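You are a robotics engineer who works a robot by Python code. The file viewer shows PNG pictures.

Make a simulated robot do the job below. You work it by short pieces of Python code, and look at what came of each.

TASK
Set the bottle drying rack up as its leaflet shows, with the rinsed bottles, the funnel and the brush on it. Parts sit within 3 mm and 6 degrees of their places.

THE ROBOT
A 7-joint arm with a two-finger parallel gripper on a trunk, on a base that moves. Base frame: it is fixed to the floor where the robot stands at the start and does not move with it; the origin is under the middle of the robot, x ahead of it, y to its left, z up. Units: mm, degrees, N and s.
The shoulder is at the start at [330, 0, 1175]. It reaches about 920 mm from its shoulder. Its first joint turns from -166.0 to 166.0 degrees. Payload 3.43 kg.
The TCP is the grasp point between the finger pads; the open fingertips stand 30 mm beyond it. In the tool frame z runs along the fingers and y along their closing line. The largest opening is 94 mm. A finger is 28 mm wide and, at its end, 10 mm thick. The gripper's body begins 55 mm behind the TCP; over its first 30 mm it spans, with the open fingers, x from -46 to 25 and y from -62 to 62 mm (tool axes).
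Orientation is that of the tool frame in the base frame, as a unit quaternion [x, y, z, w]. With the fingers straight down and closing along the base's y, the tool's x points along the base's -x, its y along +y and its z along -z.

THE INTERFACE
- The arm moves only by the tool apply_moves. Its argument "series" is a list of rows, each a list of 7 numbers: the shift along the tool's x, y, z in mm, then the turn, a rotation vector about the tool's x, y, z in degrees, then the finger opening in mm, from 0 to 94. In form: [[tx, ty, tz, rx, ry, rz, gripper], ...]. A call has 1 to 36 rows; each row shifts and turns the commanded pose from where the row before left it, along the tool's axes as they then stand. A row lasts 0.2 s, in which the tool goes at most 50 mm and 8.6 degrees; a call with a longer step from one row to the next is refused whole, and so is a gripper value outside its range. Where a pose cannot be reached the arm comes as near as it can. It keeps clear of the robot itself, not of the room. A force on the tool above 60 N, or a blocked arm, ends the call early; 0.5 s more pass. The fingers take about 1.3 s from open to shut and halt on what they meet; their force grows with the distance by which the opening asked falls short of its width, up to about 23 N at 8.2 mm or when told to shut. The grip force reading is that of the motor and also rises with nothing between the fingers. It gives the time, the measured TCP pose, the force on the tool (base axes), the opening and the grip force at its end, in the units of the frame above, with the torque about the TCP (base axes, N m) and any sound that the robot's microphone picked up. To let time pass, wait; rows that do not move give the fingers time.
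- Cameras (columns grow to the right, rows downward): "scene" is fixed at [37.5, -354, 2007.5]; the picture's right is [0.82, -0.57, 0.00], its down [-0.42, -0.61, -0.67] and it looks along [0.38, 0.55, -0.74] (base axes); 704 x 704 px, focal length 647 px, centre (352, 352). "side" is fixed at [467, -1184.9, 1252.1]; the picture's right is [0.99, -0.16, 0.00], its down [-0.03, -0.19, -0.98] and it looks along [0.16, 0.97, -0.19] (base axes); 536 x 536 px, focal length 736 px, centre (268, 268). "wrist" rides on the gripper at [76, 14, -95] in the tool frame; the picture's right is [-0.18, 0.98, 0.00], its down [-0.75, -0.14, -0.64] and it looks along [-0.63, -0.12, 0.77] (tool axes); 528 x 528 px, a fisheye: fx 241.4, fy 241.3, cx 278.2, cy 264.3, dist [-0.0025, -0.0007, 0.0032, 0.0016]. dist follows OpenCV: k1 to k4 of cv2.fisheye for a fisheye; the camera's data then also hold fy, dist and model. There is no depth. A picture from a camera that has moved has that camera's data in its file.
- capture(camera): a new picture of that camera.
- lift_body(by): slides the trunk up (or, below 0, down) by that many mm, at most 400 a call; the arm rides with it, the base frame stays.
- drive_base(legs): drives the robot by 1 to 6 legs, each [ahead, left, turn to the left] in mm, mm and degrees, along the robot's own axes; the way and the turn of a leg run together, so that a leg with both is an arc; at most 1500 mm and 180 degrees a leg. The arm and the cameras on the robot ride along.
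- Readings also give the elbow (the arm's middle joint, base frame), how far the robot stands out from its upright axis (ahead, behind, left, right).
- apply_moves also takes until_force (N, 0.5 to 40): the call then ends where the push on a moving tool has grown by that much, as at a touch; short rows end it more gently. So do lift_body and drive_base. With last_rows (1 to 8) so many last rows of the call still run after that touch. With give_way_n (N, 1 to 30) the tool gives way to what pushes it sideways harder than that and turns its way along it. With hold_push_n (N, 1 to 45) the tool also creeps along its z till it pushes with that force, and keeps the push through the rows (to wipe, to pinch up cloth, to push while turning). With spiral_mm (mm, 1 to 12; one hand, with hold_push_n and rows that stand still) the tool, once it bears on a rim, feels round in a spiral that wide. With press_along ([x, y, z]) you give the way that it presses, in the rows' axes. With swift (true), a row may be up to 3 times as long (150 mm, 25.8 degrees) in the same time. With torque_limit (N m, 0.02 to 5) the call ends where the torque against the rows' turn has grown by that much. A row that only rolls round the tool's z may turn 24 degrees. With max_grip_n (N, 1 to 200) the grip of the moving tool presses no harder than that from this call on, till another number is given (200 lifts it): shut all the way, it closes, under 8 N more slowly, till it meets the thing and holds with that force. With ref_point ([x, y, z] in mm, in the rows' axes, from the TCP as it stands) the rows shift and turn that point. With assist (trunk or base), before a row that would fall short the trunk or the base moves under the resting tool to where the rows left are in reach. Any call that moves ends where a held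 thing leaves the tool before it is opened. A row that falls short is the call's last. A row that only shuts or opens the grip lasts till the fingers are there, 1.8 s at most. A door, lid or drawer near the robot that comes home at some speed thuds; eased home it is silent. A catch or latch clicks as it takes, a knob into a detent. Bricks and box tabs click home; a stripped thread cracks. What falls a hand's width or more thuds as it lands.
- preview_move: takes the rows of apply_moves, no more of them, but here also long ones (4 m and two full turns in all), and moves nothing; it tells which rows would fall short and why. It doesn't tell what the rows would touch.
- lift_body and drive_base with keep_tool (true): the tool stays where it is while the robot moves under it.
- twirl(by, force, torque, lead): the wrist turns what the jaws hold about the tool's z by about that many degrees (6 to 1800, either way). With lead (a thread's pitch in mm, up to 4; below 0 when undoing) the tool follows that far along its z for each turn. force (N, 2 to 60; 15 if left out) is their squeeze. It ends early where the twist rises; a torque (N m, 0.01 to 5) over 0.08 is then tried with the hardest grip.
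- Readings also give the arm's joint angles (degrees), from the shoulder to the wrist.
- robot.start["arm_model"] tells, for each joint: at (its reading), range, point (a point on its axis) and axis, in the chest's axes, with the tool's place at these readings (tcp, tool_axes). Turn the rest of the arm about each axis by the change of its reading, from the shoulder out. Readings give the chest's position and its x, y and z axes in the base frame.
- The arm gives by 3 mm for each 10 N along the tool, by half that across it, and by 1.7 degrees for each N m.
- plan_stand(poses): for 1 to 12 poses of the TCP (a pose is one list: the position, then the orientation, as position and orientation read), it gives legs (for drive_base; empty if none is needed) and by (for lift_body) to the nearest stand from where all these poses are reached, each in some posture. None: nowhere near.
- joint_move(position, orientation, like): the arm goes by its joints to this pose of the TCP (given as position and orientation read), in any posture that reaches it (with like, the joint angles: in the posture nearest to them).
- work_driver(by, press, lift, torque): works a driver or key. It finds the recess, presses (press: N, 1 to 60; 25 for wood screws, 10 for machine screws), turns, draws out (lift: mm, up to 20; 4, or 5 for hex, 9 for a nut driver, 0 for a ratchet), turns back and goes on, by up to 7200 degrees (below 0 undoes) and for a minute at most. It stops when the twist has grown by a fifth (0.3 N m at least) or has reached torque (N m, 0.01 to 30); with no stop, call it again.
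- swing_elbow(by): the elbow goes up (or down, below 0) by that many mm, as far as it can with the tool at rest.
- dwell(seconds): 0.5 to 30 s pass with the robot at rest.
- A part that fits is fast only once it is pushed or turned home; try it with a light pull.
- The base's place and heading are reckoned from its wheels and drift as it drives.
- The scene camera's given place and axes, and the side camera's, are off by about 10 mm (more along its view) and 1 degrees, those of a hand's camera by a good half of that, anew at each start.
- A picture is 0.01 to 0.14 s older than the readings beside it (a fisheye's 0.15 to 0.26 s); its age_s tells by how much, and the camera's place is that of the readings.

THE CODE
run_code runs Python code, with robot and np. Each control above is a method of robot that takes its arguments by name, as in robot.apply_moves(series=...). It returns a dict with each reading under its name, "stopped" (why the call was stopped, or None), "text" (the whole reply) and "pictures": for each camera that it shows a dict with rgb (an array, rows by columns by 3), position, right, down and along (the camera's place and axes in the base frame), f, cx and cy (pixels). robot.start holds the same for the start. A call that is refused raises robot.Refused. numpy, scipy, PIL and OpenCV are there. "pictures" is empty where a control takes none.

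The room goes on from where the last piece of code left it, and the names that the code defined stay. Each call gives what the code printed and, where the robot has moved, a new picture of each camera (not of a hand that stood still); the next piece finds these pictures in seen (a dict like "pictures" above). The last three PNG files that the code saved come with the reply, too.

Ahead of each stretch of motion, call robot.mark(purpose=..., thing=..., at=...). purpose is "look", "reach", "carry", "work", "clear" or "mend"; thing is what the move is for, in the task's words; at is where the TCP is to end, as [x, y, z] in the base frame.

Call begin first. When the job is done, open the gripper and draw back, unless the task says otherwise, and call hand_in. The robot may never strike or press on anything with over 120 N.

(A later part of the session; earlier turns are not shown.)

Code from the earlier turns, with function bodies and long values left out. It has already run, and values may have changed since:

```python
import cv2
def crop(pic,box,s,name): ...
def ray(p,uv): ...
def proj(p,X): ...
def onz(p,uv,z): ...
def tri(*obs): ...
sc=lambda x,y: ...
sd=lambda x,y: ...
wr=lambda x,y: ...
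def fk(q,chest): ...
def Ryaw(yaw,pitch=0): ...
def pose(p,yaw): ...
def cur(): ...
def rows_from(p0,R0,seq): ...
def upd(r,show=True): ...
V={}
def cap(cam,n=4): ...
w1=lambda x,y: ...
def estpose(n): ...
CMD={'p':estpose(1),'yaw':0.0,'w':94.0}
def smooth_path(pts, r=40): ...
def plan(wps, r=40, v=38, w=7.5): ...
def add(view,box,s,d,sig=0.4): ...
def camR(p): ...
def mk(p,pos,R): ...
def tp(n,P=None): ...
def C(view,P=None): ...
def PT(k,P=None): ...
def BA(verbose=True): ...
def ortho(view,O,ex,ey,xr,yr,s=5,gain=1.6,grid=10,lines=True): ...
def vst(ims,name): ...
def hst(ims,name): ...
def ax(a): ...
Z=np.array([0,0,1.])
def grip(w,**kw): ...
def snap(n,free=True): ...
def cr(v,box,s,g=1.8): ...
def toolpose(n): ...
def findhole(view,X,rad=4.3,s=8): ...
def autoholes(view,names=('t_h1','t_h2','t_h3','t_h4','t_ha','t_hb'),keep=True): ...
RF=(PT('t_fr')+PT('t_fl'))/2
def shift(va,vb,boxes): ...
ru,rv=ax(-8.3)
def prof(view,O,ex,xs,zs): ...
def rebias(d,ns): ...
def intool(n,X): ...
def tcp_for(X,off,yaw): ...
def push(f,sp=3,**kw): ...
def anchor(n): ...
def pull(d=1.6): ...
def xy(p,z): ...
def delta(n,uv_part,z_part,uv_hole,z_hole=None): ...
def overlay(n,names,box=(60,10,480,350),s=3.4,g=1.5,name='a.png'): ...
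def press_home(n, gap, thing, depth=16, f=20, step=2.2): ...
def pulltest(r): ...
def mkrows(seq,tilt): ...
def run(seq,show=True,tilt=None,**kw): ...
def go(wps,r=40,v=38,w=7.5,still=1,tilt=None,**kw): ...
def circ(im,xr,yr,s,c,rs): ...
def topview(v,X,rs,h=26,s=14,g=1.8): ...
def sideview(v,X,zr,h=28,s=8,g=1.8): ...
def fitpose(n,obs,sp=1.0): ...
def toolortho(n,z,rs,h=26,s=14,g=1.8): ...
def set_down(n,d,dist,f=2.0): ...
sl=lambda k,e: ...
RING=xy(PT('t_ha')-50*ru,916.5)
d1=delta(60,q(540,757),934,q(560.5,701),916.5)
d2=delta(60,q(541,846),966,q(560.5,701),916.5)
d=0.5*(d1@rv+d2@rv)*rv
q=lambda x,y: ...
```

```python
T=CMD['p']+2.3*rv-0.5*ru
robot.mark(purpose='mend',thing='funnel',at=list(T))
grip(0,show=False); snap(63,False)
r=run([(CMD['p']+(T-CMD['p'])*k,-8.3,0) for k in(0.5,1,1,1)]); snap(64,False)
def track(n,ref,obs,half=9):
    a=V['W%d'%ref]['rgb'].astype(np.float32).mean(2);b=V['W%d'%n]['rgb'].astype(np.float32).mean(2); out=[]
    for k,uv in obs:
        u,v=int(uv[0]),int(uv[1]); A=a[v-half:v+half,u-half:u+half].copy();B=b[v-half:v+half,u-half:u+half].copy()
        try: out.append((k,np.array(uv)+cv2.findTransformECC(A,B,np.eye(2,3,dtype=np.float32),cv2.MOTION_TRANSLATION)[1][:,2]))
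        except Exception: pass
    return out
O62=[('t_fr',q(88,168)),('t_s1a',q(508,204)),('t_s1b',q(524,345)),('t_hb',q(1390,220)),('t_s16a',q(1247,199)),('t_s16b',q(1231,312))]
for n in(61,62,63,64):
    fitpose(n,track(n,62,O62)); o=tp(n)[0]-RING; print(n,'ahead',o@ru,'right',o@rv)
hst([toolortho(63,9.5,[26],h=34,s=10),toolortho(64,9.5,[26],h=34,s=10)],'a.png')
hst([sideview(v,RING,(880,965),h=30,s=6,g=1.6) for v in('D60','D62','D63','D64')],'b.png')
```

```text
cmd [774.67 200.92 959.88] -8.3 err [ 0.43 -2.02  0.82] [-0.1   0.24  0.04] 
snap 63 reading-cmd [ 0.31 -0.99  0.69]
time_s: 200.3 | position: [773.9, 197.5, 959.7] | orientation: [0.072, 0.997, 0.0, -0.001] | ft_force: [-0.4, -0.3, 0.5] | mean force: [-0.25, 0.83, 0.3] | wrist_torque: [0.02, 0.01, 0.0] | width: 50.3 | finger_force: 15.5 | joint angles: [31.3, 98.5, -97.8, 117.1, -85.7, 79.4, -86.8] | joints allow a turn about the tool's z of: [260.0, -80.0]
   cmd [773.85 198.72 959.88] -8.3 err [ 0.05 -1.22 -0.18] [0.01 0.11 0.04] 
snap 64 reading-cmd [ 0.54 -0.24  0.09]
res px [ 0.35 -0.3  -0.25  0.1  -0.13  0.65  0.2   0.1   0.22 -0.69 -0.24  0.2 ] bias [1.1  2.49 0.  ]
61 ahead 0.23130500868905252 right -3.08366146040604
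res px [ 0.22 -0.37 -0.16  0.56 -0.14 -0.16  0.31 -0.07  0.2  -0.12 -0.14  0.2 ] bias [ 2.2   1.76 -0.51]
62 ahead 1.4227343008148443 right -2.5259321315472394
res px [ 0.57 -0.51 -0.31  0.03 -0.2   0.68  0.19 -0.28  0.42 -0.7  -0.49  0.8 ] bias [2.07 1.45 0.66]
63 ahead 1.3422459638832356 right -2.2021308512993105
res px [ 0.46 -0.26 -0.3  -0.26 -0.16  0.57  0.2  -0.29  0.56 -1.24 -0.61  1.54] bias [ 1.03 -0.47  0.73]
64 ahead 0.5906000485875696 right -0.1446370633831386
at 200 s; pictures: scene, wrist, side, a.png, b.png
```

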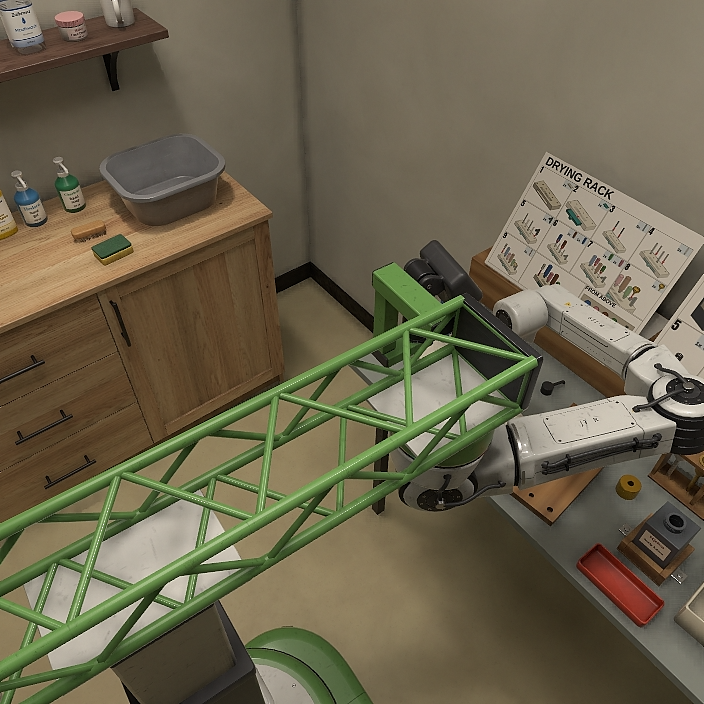

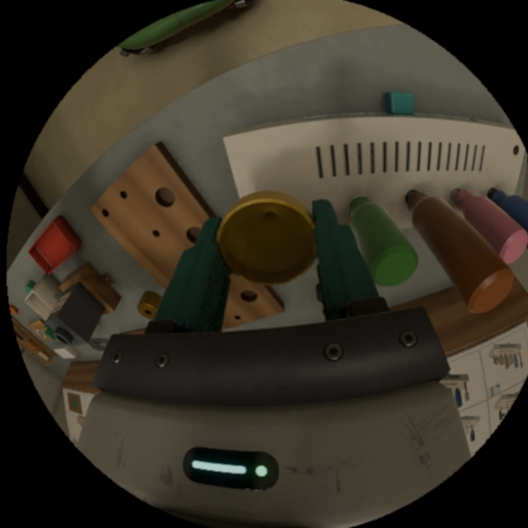

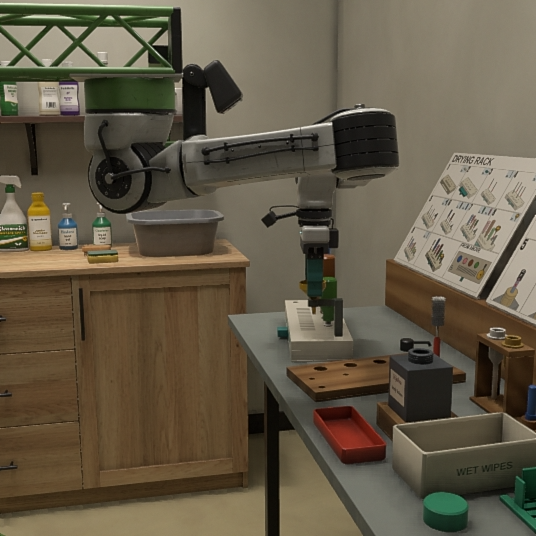

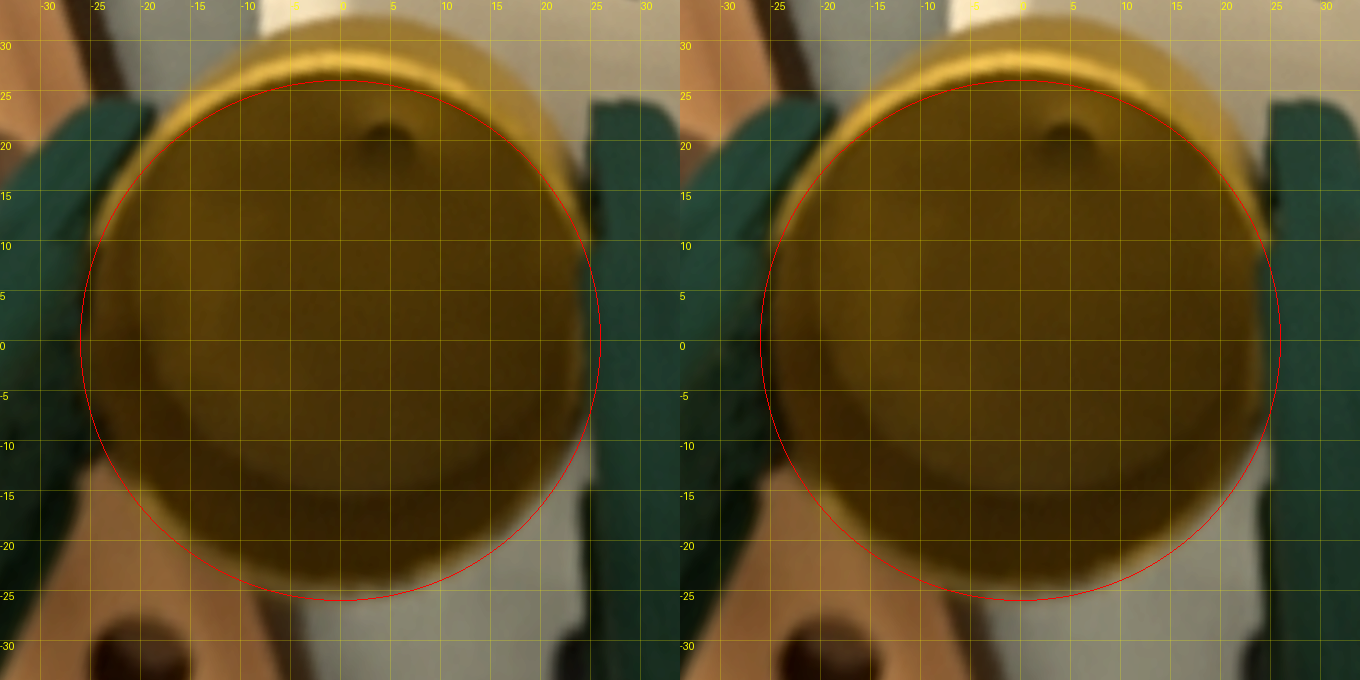

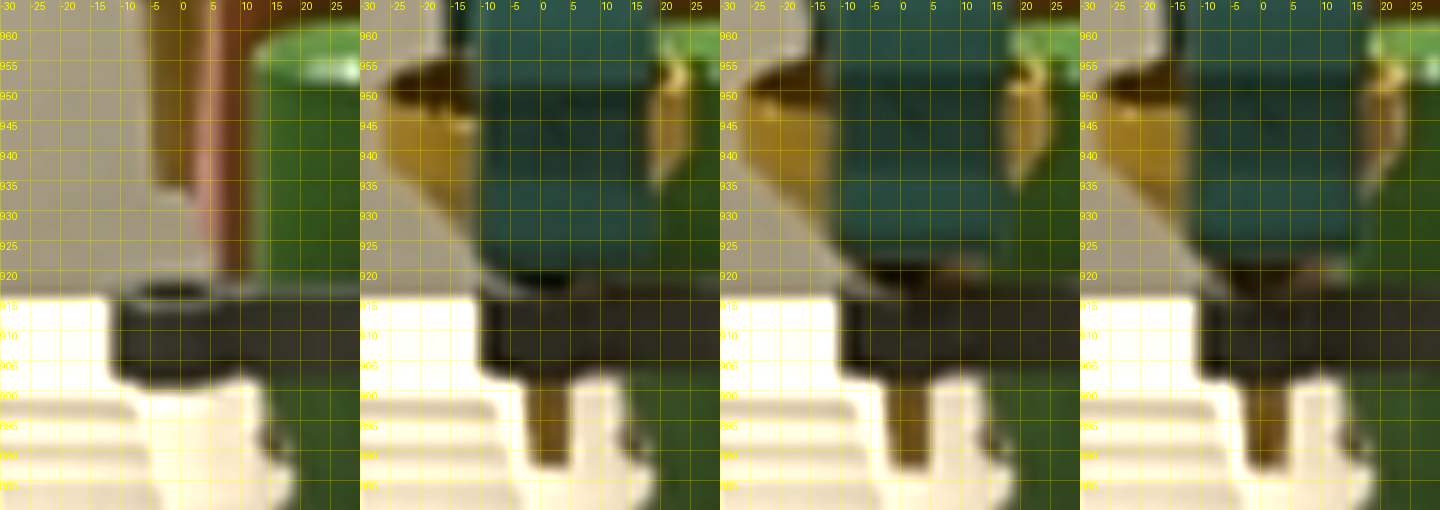

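```python
robot.mark(purpose='clear',thing='funnel',at=list(xy(CMD['p'],1010)))
grip(68,show=False); snap(65,False)
CMD['p']=CMD['p']+[0.5,-0.5,0.3]; CMD['e']=np.array([-0.08,0.12,0])
BR_=np.array([957.2,16.8,953]); G=xy(BR_,936)
robot.mark(purpose='reach',thing='brush',at=list(G))
go([(xy(CMD['p'],1020),None,68),(xy(G,1022),None,46),(xy(G,1000),None,46)],r=[25,18],still=2)
snap(66)
hst([topview('W66',BR_,[11.5],h=20,s=12,g=1.3),toolortho(65,9.5,[26],h=34,s=7),topview('W66',xy(RING,951),[26],h=34,s=7)],'a.png')
hst([sideview('D66',RING,(835,965),h=35,s=8,g=1.6),sideview('D66',BR_,(880,1010),h=35,s=8,g=1.6)],'b.png')
overlay(66,['b_fl','b_fr','b_o4','t_br',BR_,xy(BR_,816),xy(RING,951),xy(RING,916.5),xy(RING,887),xy(PT('t_ha'),917)],box=(150,0,500,300),s=4,name='c.png')
```

```text
cmd [773.85 198.72 959.88] -8.3 err [-0.65 -0.72  1.42] [-0.1   0.24  0.04] 
snap 65 reading-cmd [-0.27  0.52  0.69]
time_s: 204.2 | position: [958.6, 16.8, 1001.1] | orientation: [0.072, 0.997, -0.001, 0.0] | ft_force: [-0.5, -2.0, -0.3] | mean force: [-0.3, 0.16, -0.23] | wrist_torque: [-0.01, -0.05, 0.01] | width: 45.0 | finger_force: 0.1 | joint angles: [46.8, 97.8, -94.3, 86.1, -81.9, 86.4, -133.0] | joints allow a turn about the tool's z of: [310.0, -40.0]
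   cmd [ 957.2   16.8 1000. ] -8.3 err [1.4 0.  1.1] [-0.11  0.01  0.04] 
snap 66 reading-cmd [0.77 0.37 0.72]
b_fl 931 621; b_fr 521 796; b_o4 684 654; t_br 890 124; [957.2  16.8 953. ] 481 856; [957.2  16.8 816. ] 497 632; [774.27 198.18 951.  ] 1272 -392; [774.27 198.18 916.5 ] 1146 -280; [774.27 198.18 887.  ] 1067 -208; [823.75 190.97 917.  ] 1186 -43;
at 204 s; pictures: scene, wrist, side, a.png, b.png, c.png
```

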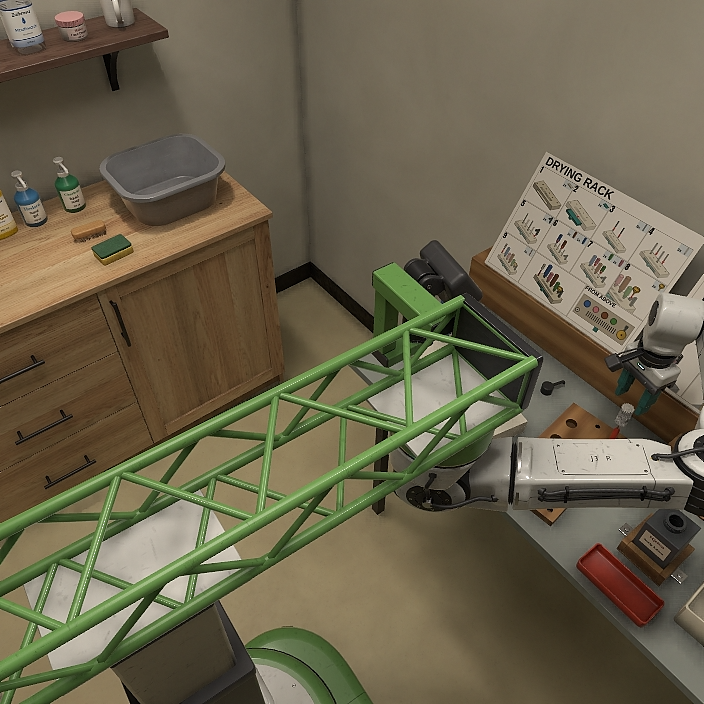

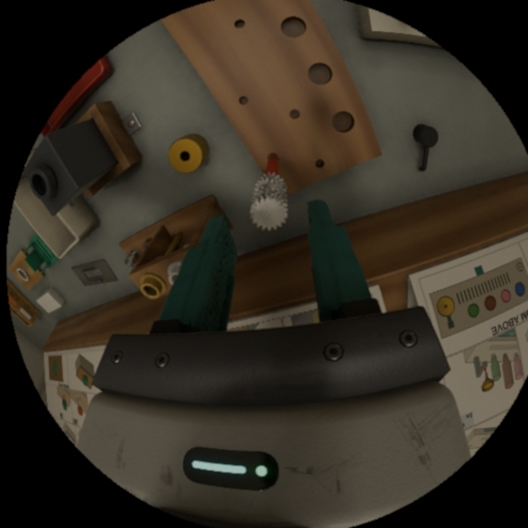

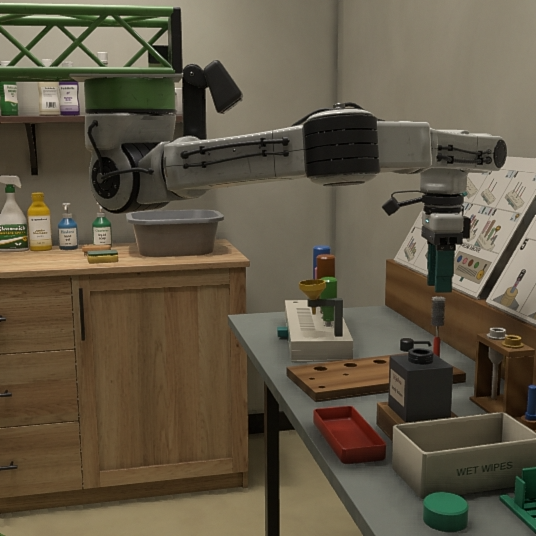

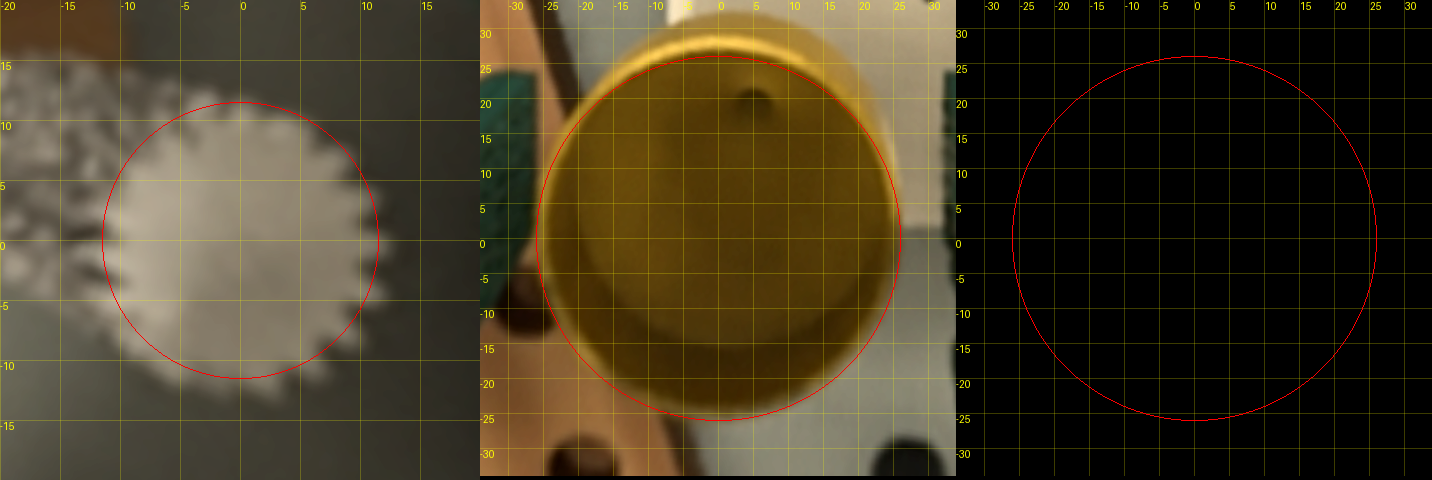

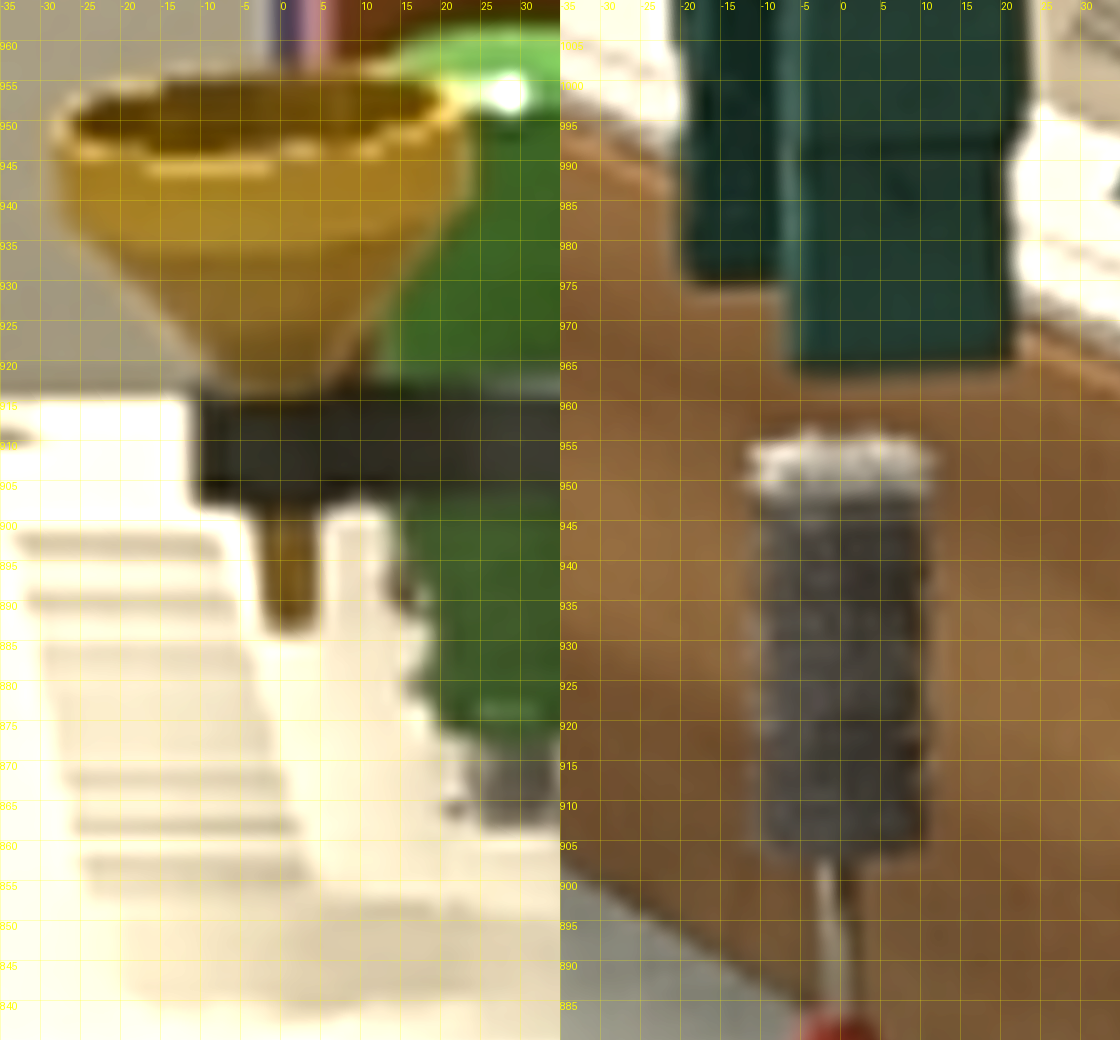

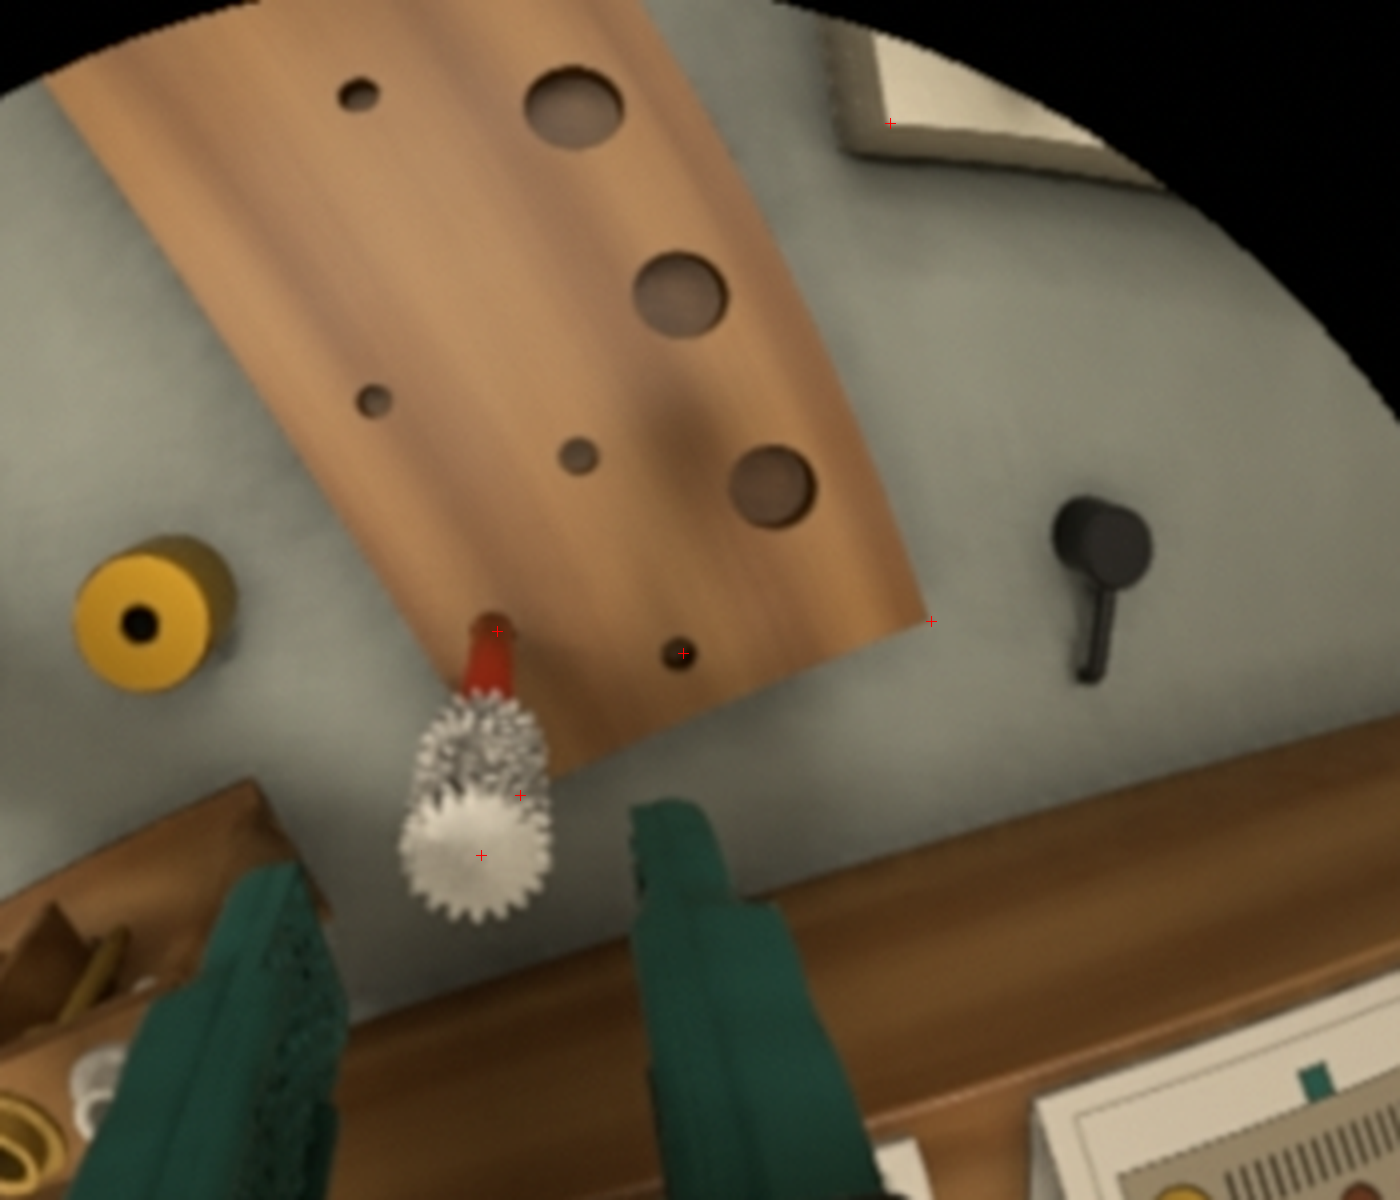

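```python
from PIL import Image
for k in ('W66','D66','S66'):
    im=Image.fromarray(C(k)['rgb']); im.resize((im.width*2,im.height*2),Image.LANCZOS).save(k+'.png')
print(estpose(66)-CMD['p'], cur())
```

```text
[0.77 0.37 0.72] (array([ 958.6,   16.8, 1001.1]), Rotation.from_matrix(array([[-0.99,  0.14, -0.  ],
                            [ 0.14,  0.99, -0.  ],
                            [-0.  , -0.  , -1.  ]])))
at 204 s; pictures: W66.png, D66.png, S66.png
```

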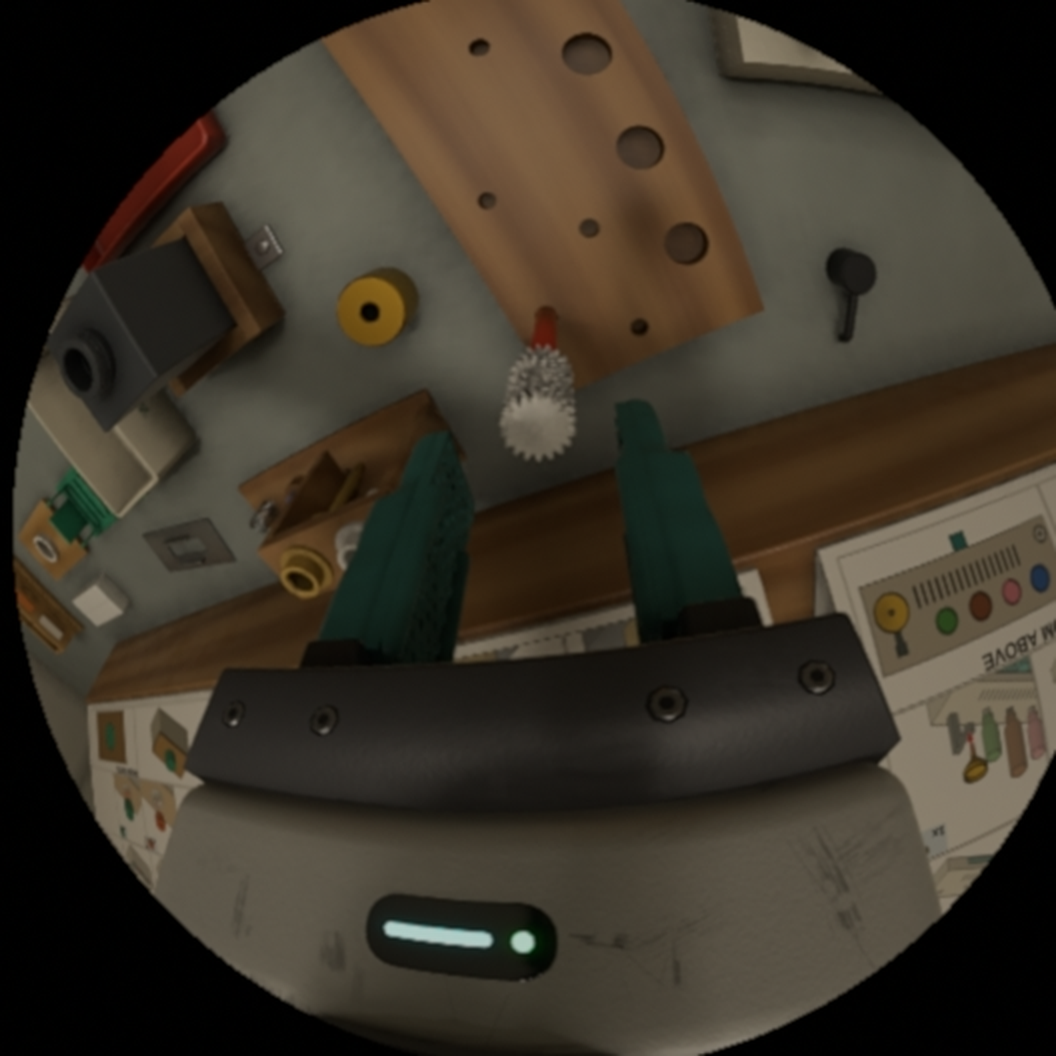

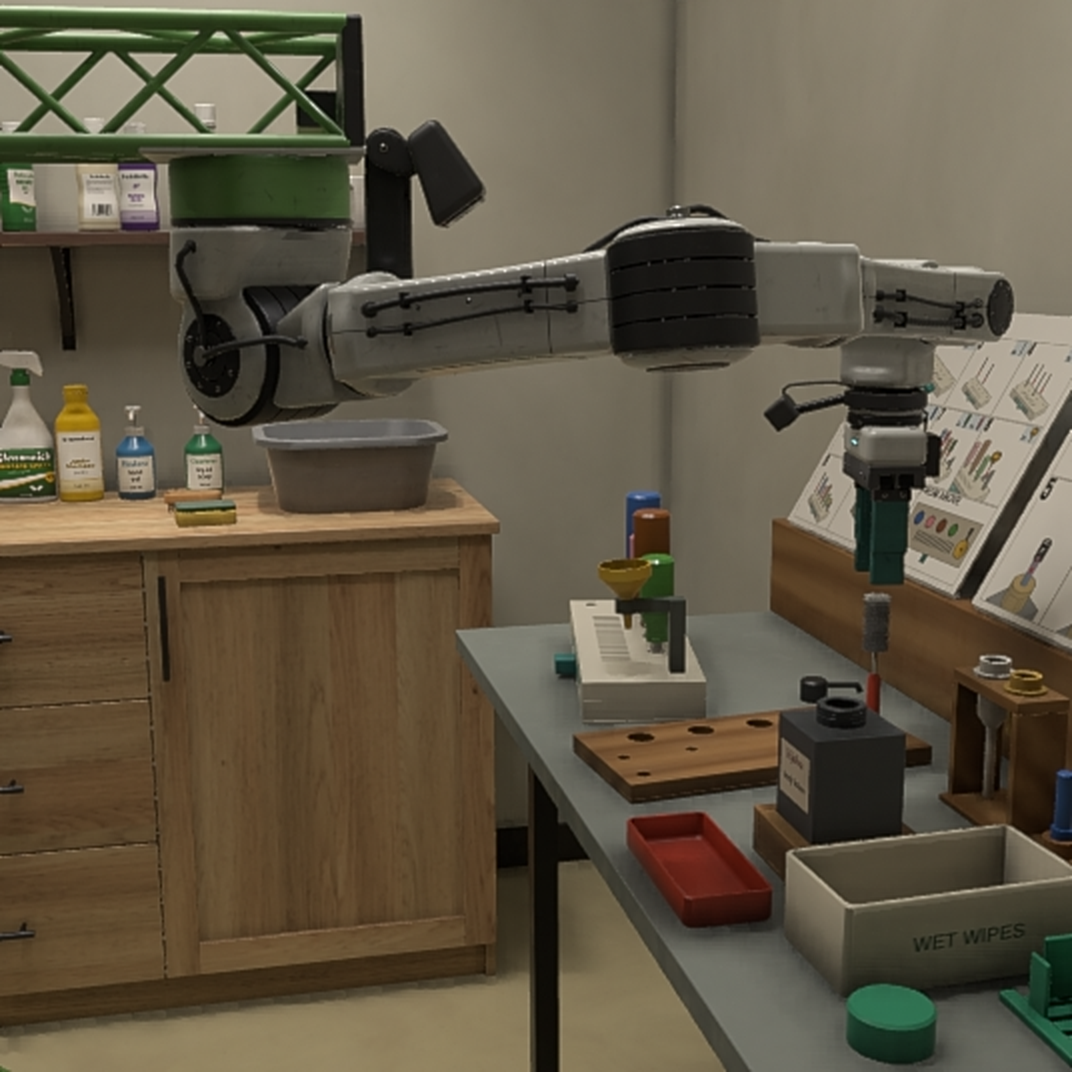

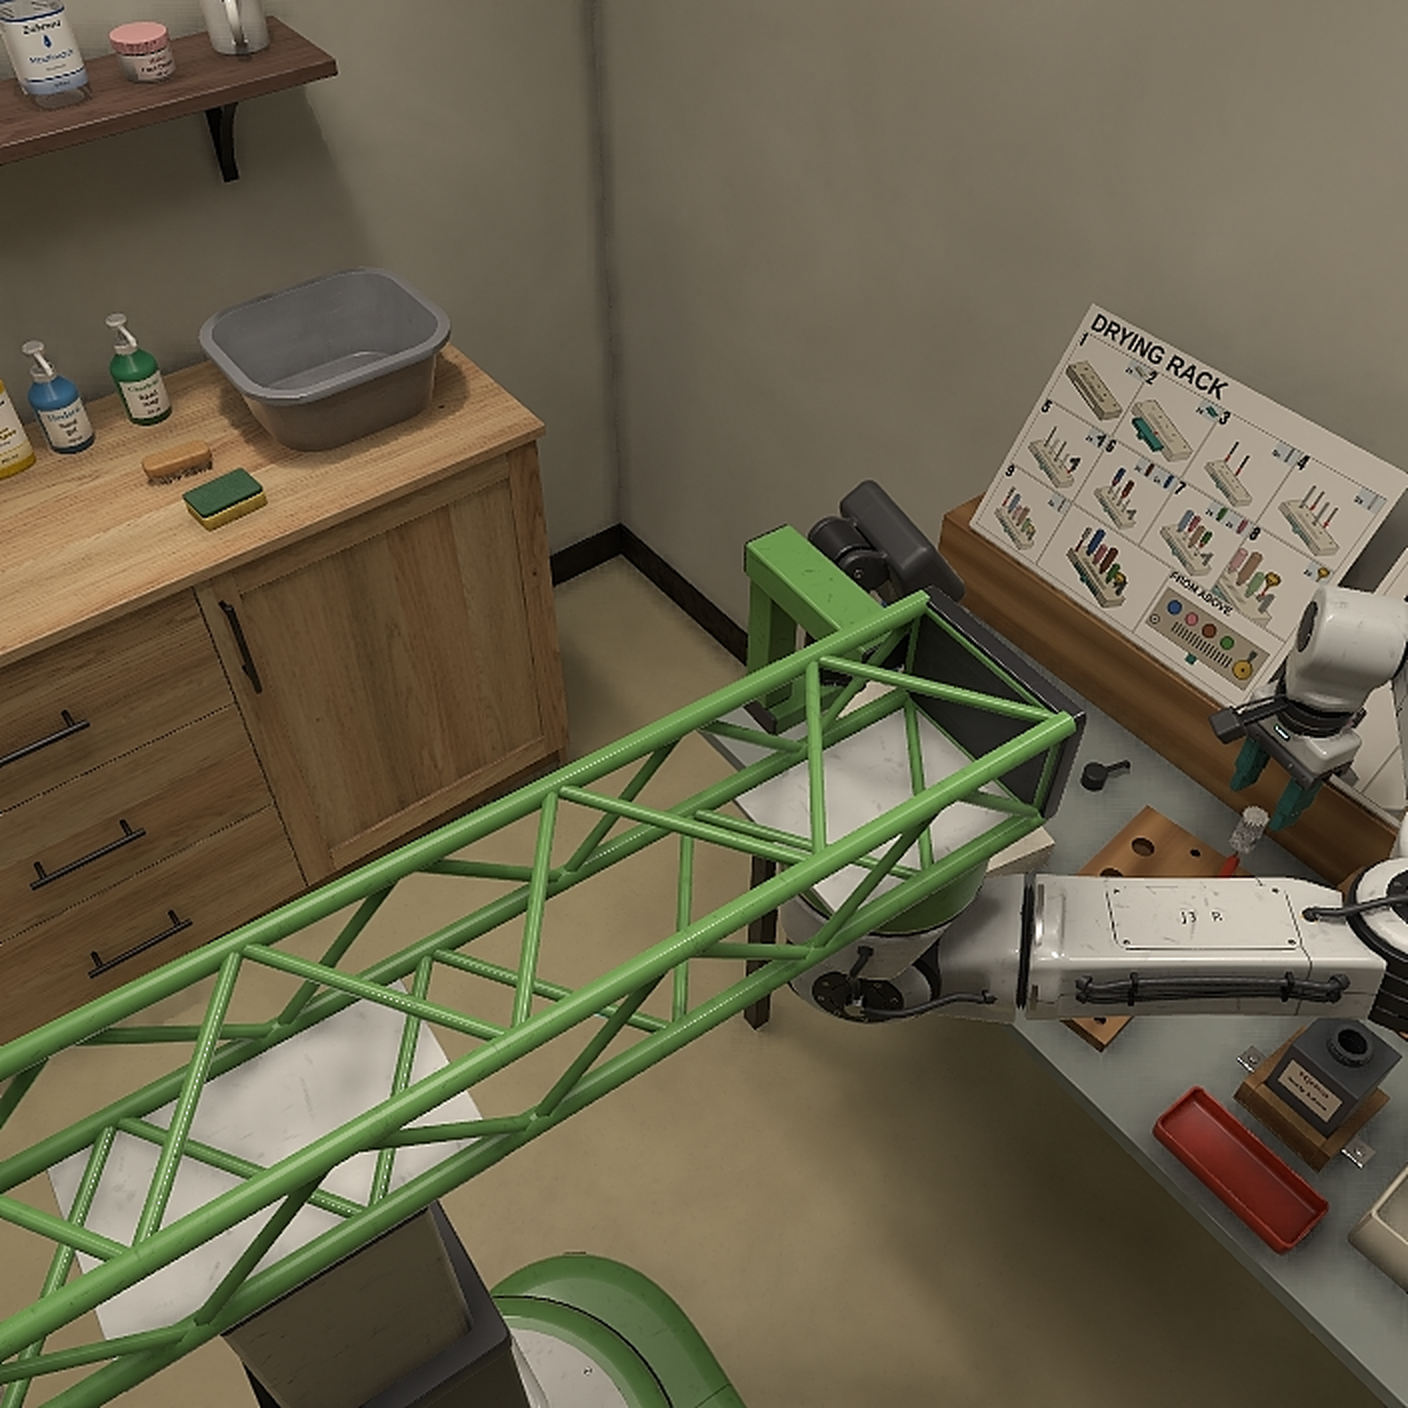

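```python
CMD['p']=CMD['p']+[0.6,1.0,0.6]
G=xy(BR_,936)
robot.mark(purpose='reach',thing='brush',at=list(G))
go([(G,None,None)],v=26)
r=grip(0,max_grip_n=200)
snap(67,False)
im=Image.fromarray(C('W67')['rgb']).crop((180,140,380,340)).resize((900,900),Image.LANCZOS); im.save('a.png')
sideview('D67',xy(BR_,900),(850,1000),h=40,s=6).save('b.png')
```

```text
time_s: 205.6 | position: [955.8, 15.9, 935.3] | orientation: [0.072, 0.997, -0.001, 0.0] | ft_force: [0.1, -0.5, 0.2] | wrist_torque: [-0.01, 0.02, -0.02] | width: 45.0 | finger_force: 0.1 | joint angles: [46.5, 92.8, -98.7, 86.5, -86.7, 81.7, -132.3] | joints allow a turn about the tool's z of: [310.0, -40.0]
   cmd [957.2  16.8 936. ] -8.3 err [-1.4 -0.9 -0.7] [-0.11  0.01  0.04] 
time_s: 206.8 | position: [956.3, 15.4, 935.7] | orientation: [0.072, 0.997, -0.001, 0.0] | ft_force: [-0.4, -0.4, 1.9] | mean force: [0.06, 0.18, 0.42] | wrist_torque: [0.01, 0.02, -0.03] | width: 20.7 | finger_force: 22.8 | joint angles: [46.5, 92.8, -98.6, 86.3, -86.6, 81.8, -132.4] | joints allow a turn about the tool's z of: [310.0, -40.0]
   cmd [957.2  16.8 936. ] -8.3 err [-0.9 -1.4 -0.3] [-0.11  0.01  0.04] 
snap 67 reading-cmd [-1.03  0.22 -0.53]
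at 207 s; pictures: scene, wrist, side, a.png, b.png
```

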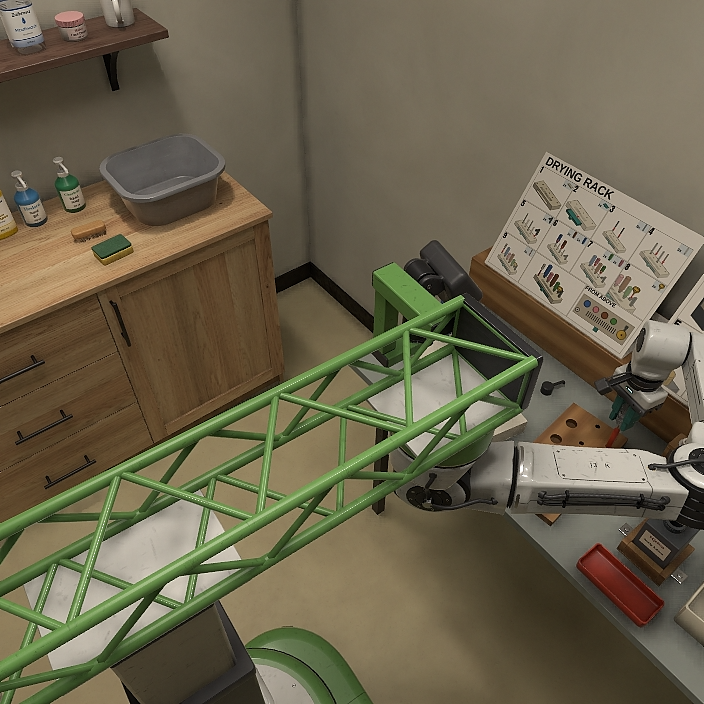

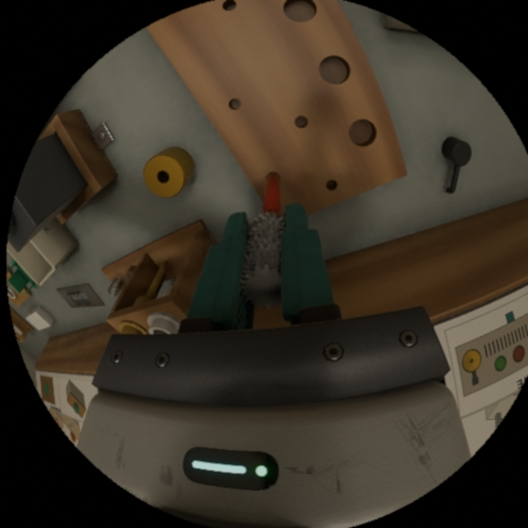

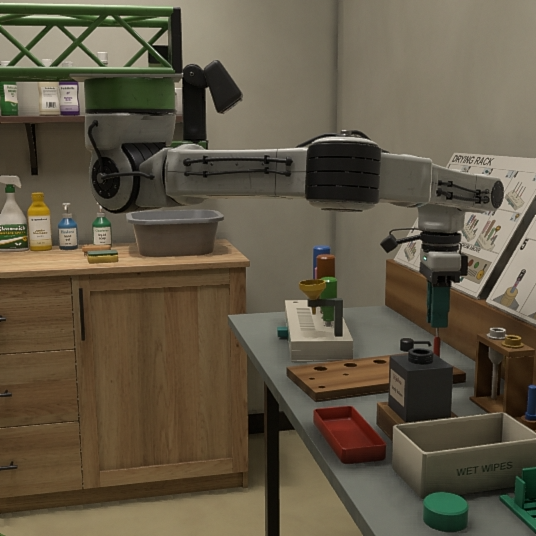

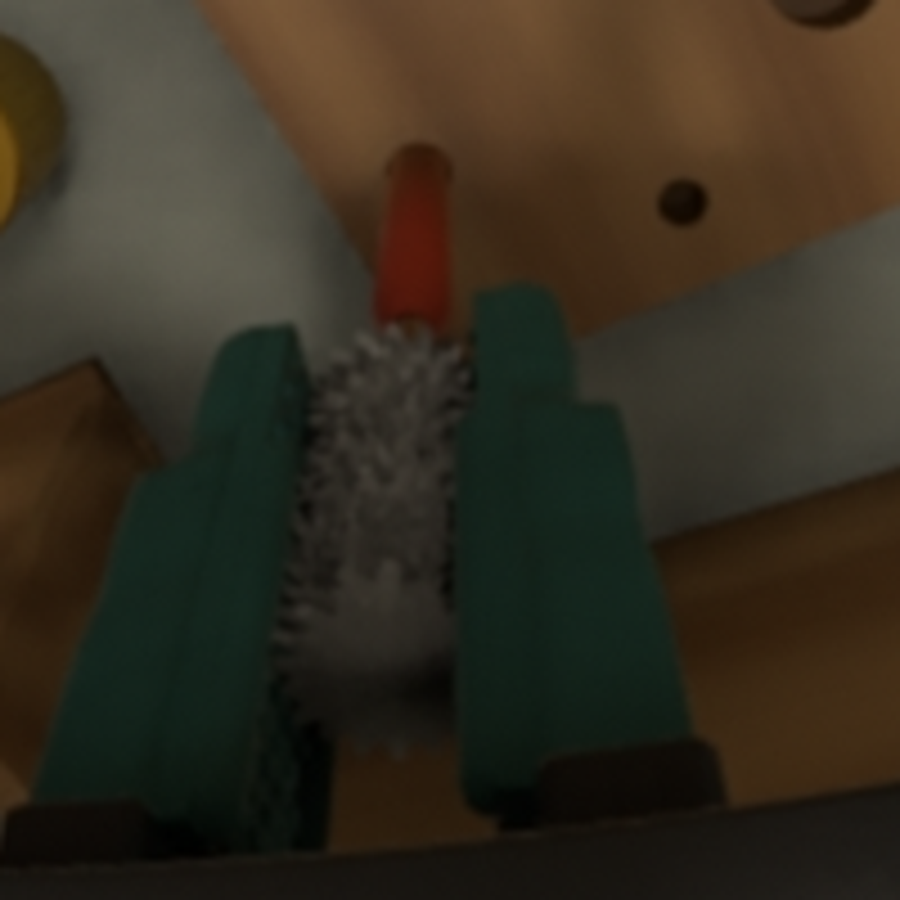

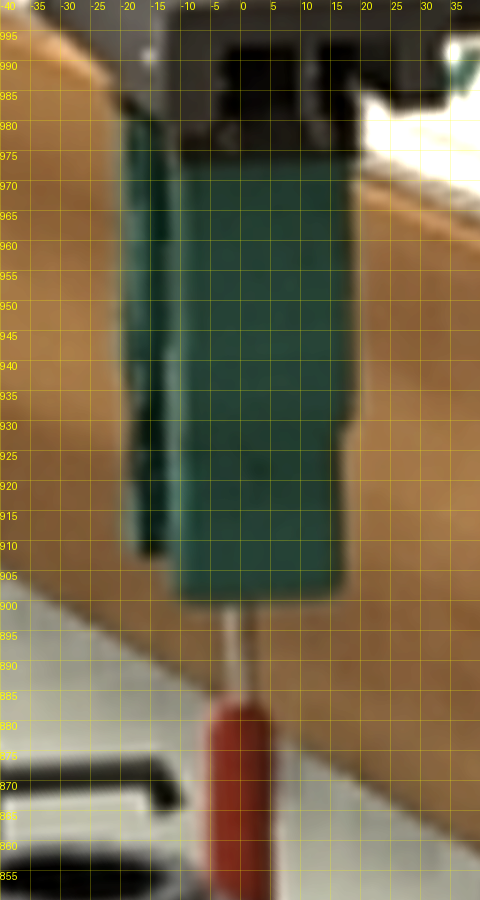

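```python
HB=PT('t_hb'); print(HB,[PT(k) for k in ('t_h1','t_h2','t_h3','t_h4','t_ha')],RING)
wps=[(xy(BR_,1040),None,None),(xy(BR_*0.6+HB[:2]*0.4 if len(BR_)==2 else BR_*0.6+HB*0.4,1140),None,None),(xy(HB,1140),None,None),(xy(HB,1000),None,None)]
seq=plan(wps,50)
for p,y,g in seq:
    ds=[np.linalg.norm((p-PT(k))[:2]) for k in ('t_h1','t_h2','t_h3','t_h4','t_ha')]
    print(np.round(p),'tip',round(p[2]-134),np.round(ds))
print(robot.preview_move(series=mkrows(seq,None)[0])['text'])
```

```text
[795.1  485.57 842.43] [array([848.34, 447.38, 842.43]), array([839.62, 387.98, 842.43]), array([830.85, 328.61, 842.43]), array([822.05, 269.06, 842.43]), array([823.75, 190.97, 842.43])] [774.27 198.18 916.5 ]
[957.  17. 950.] tip 816 [444. 389. 336. 286. 219.]
[957.  17. 979.] tip 845 [444. 389. 336. 286. 219.]
[ 956.   20. 1015.] tip 881 [441. 386. 333. 283. 216.]
[ 950.   37. 1046.] tip 912 [423. 368. 315. 265. 199.]
[ 940.   66. 1066.] tip 932 [393. 338. 285. 235. 171.]
[ 930.   96. 1082.] tip 948 [361. 305. 253. 204. 142.]
[ 919.  127. 1099.] tip 965 [328. 273. 220. 172. 115.]
[ 909.  157. 1115.] tip 981 [296. 241. 188. 141.  91.]
[ 898.  189. 1129.] tip 995 [263. 208. 155. 110.  74.]
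[ 886.  222. 1138.] tip 1004 [229. 172. 120.  80.  70.]
[ 874.  256. 1140.] tip 1006 [193. 136.  85.  54.  83.]
[ 863.  290. 1140.] tip 1006 [158. 100.  50.  46. 107.]
[ 851.  325. 1140.] tip 1006 [123.  64.  20.  62. 136.]
[ 839.  359. 1140.] tip 1006 [ 89.  29.  31.  91. 168.]
[ 827.  393. 1140.] tip 1006 [ 58.  13.  64. 124. 202.]
[ 815.  427. 1140.] tip 1006 [ 39.  46. 100. 158. 236.]
[ 804.  461. 1136.] tip 1002 [ 47.  81. 135. 193. 271.]
[ 796.  483. 1110.] tip 976 [ 63. 105. 158. 216. 293.]
[ 795.  486. 1074.] tip 940 [ 66. 107. 161. 218. 296.]
[ 795.  486. 1038.] tip 904 [ 66. 107. 161. 218. 296.]
[ 795.  486. 1013.] tip 879 [ 66. 107. 161. 218. 296.]
[ 795.  486. 1000.] tip 866 [ 66. 107. 161. 218. 296.]
every row is in reach
at 207 s; pictures: scene, wrist, side
```

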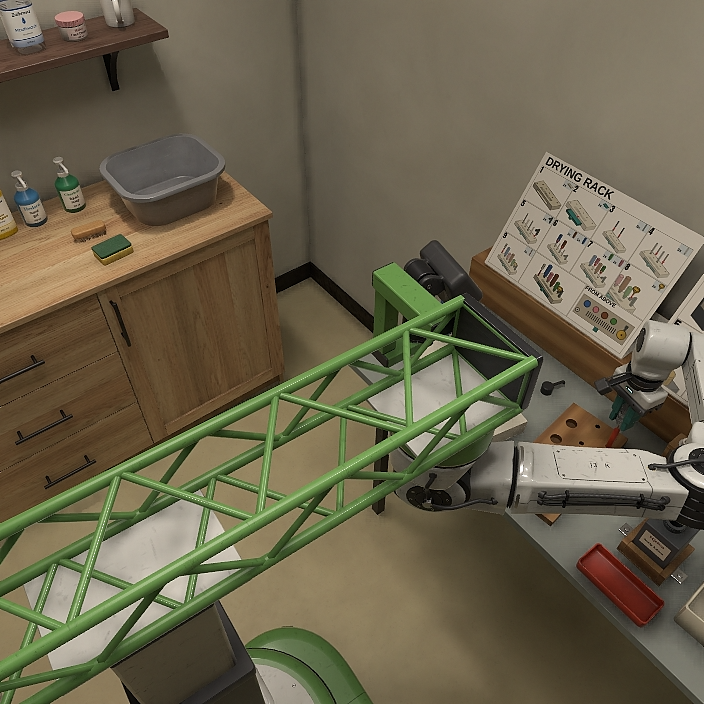

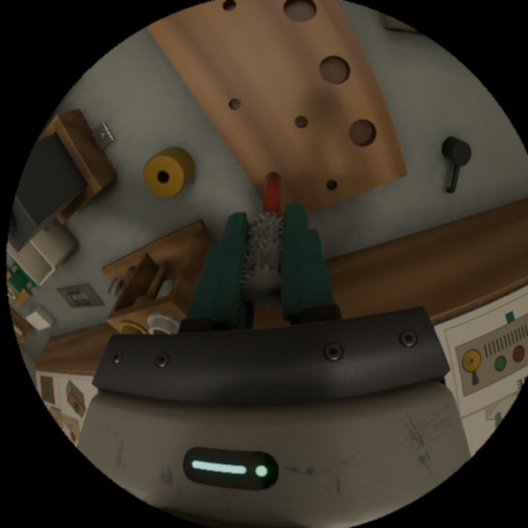

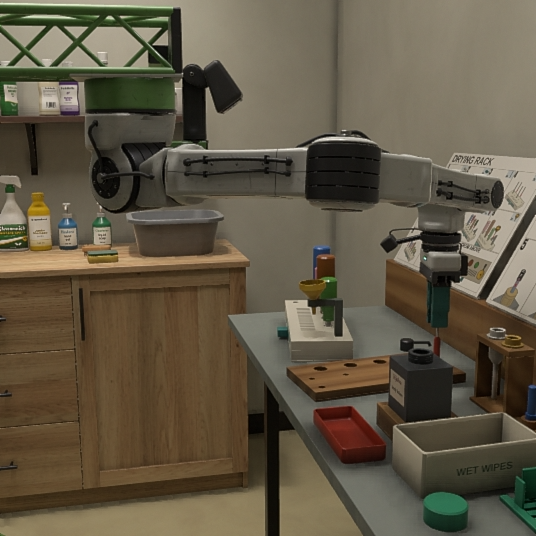

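```python
robot.mark(purpose='carry',thing='brush',at=list(xy(HB,958)))
wps[-1]=(xy(HB,1002),None,None)
r=go(wps,r=50,still=2)
snap(68)
im=Image.fromarray(C('W68')['rgb']).crop((230,120,320,230)).resize((810,990),Image.LANCZOS); im.save('a.png')
sideview('D68',HB,(820,1010),h=40,s=5).save('b.png')
```

```text
time_s: 211.5 | position: [792.4, 483.0, 1001.6] | orientation: [0.072, 0.997, -0.001, 0.0] | ft_force: [0.6, -0.5, 0.4] | mean force: [-0.17, -0.16, -0.48] | wrist_torque: [0.0, -0.02, 0.01] | width: 20.7 | finger_force: 23.2 | joint angles: [-13.7, 101.0, -101.0, 72.0, -76.0, 83.2, -87.9] | joints allow a turn about the tool's z of: [260.0, -80.0]
   cmd [ 795.1   485.57 1002.  ] -8.3 err [-2.7  -2.57 -0.4 ] [-0.11  0.01  0.04] 
snap 68 reading-cmd [-2.23 -1.45 -0.08]
at 212 s; pictures: scene, wrist, side, a.png, b.png
```

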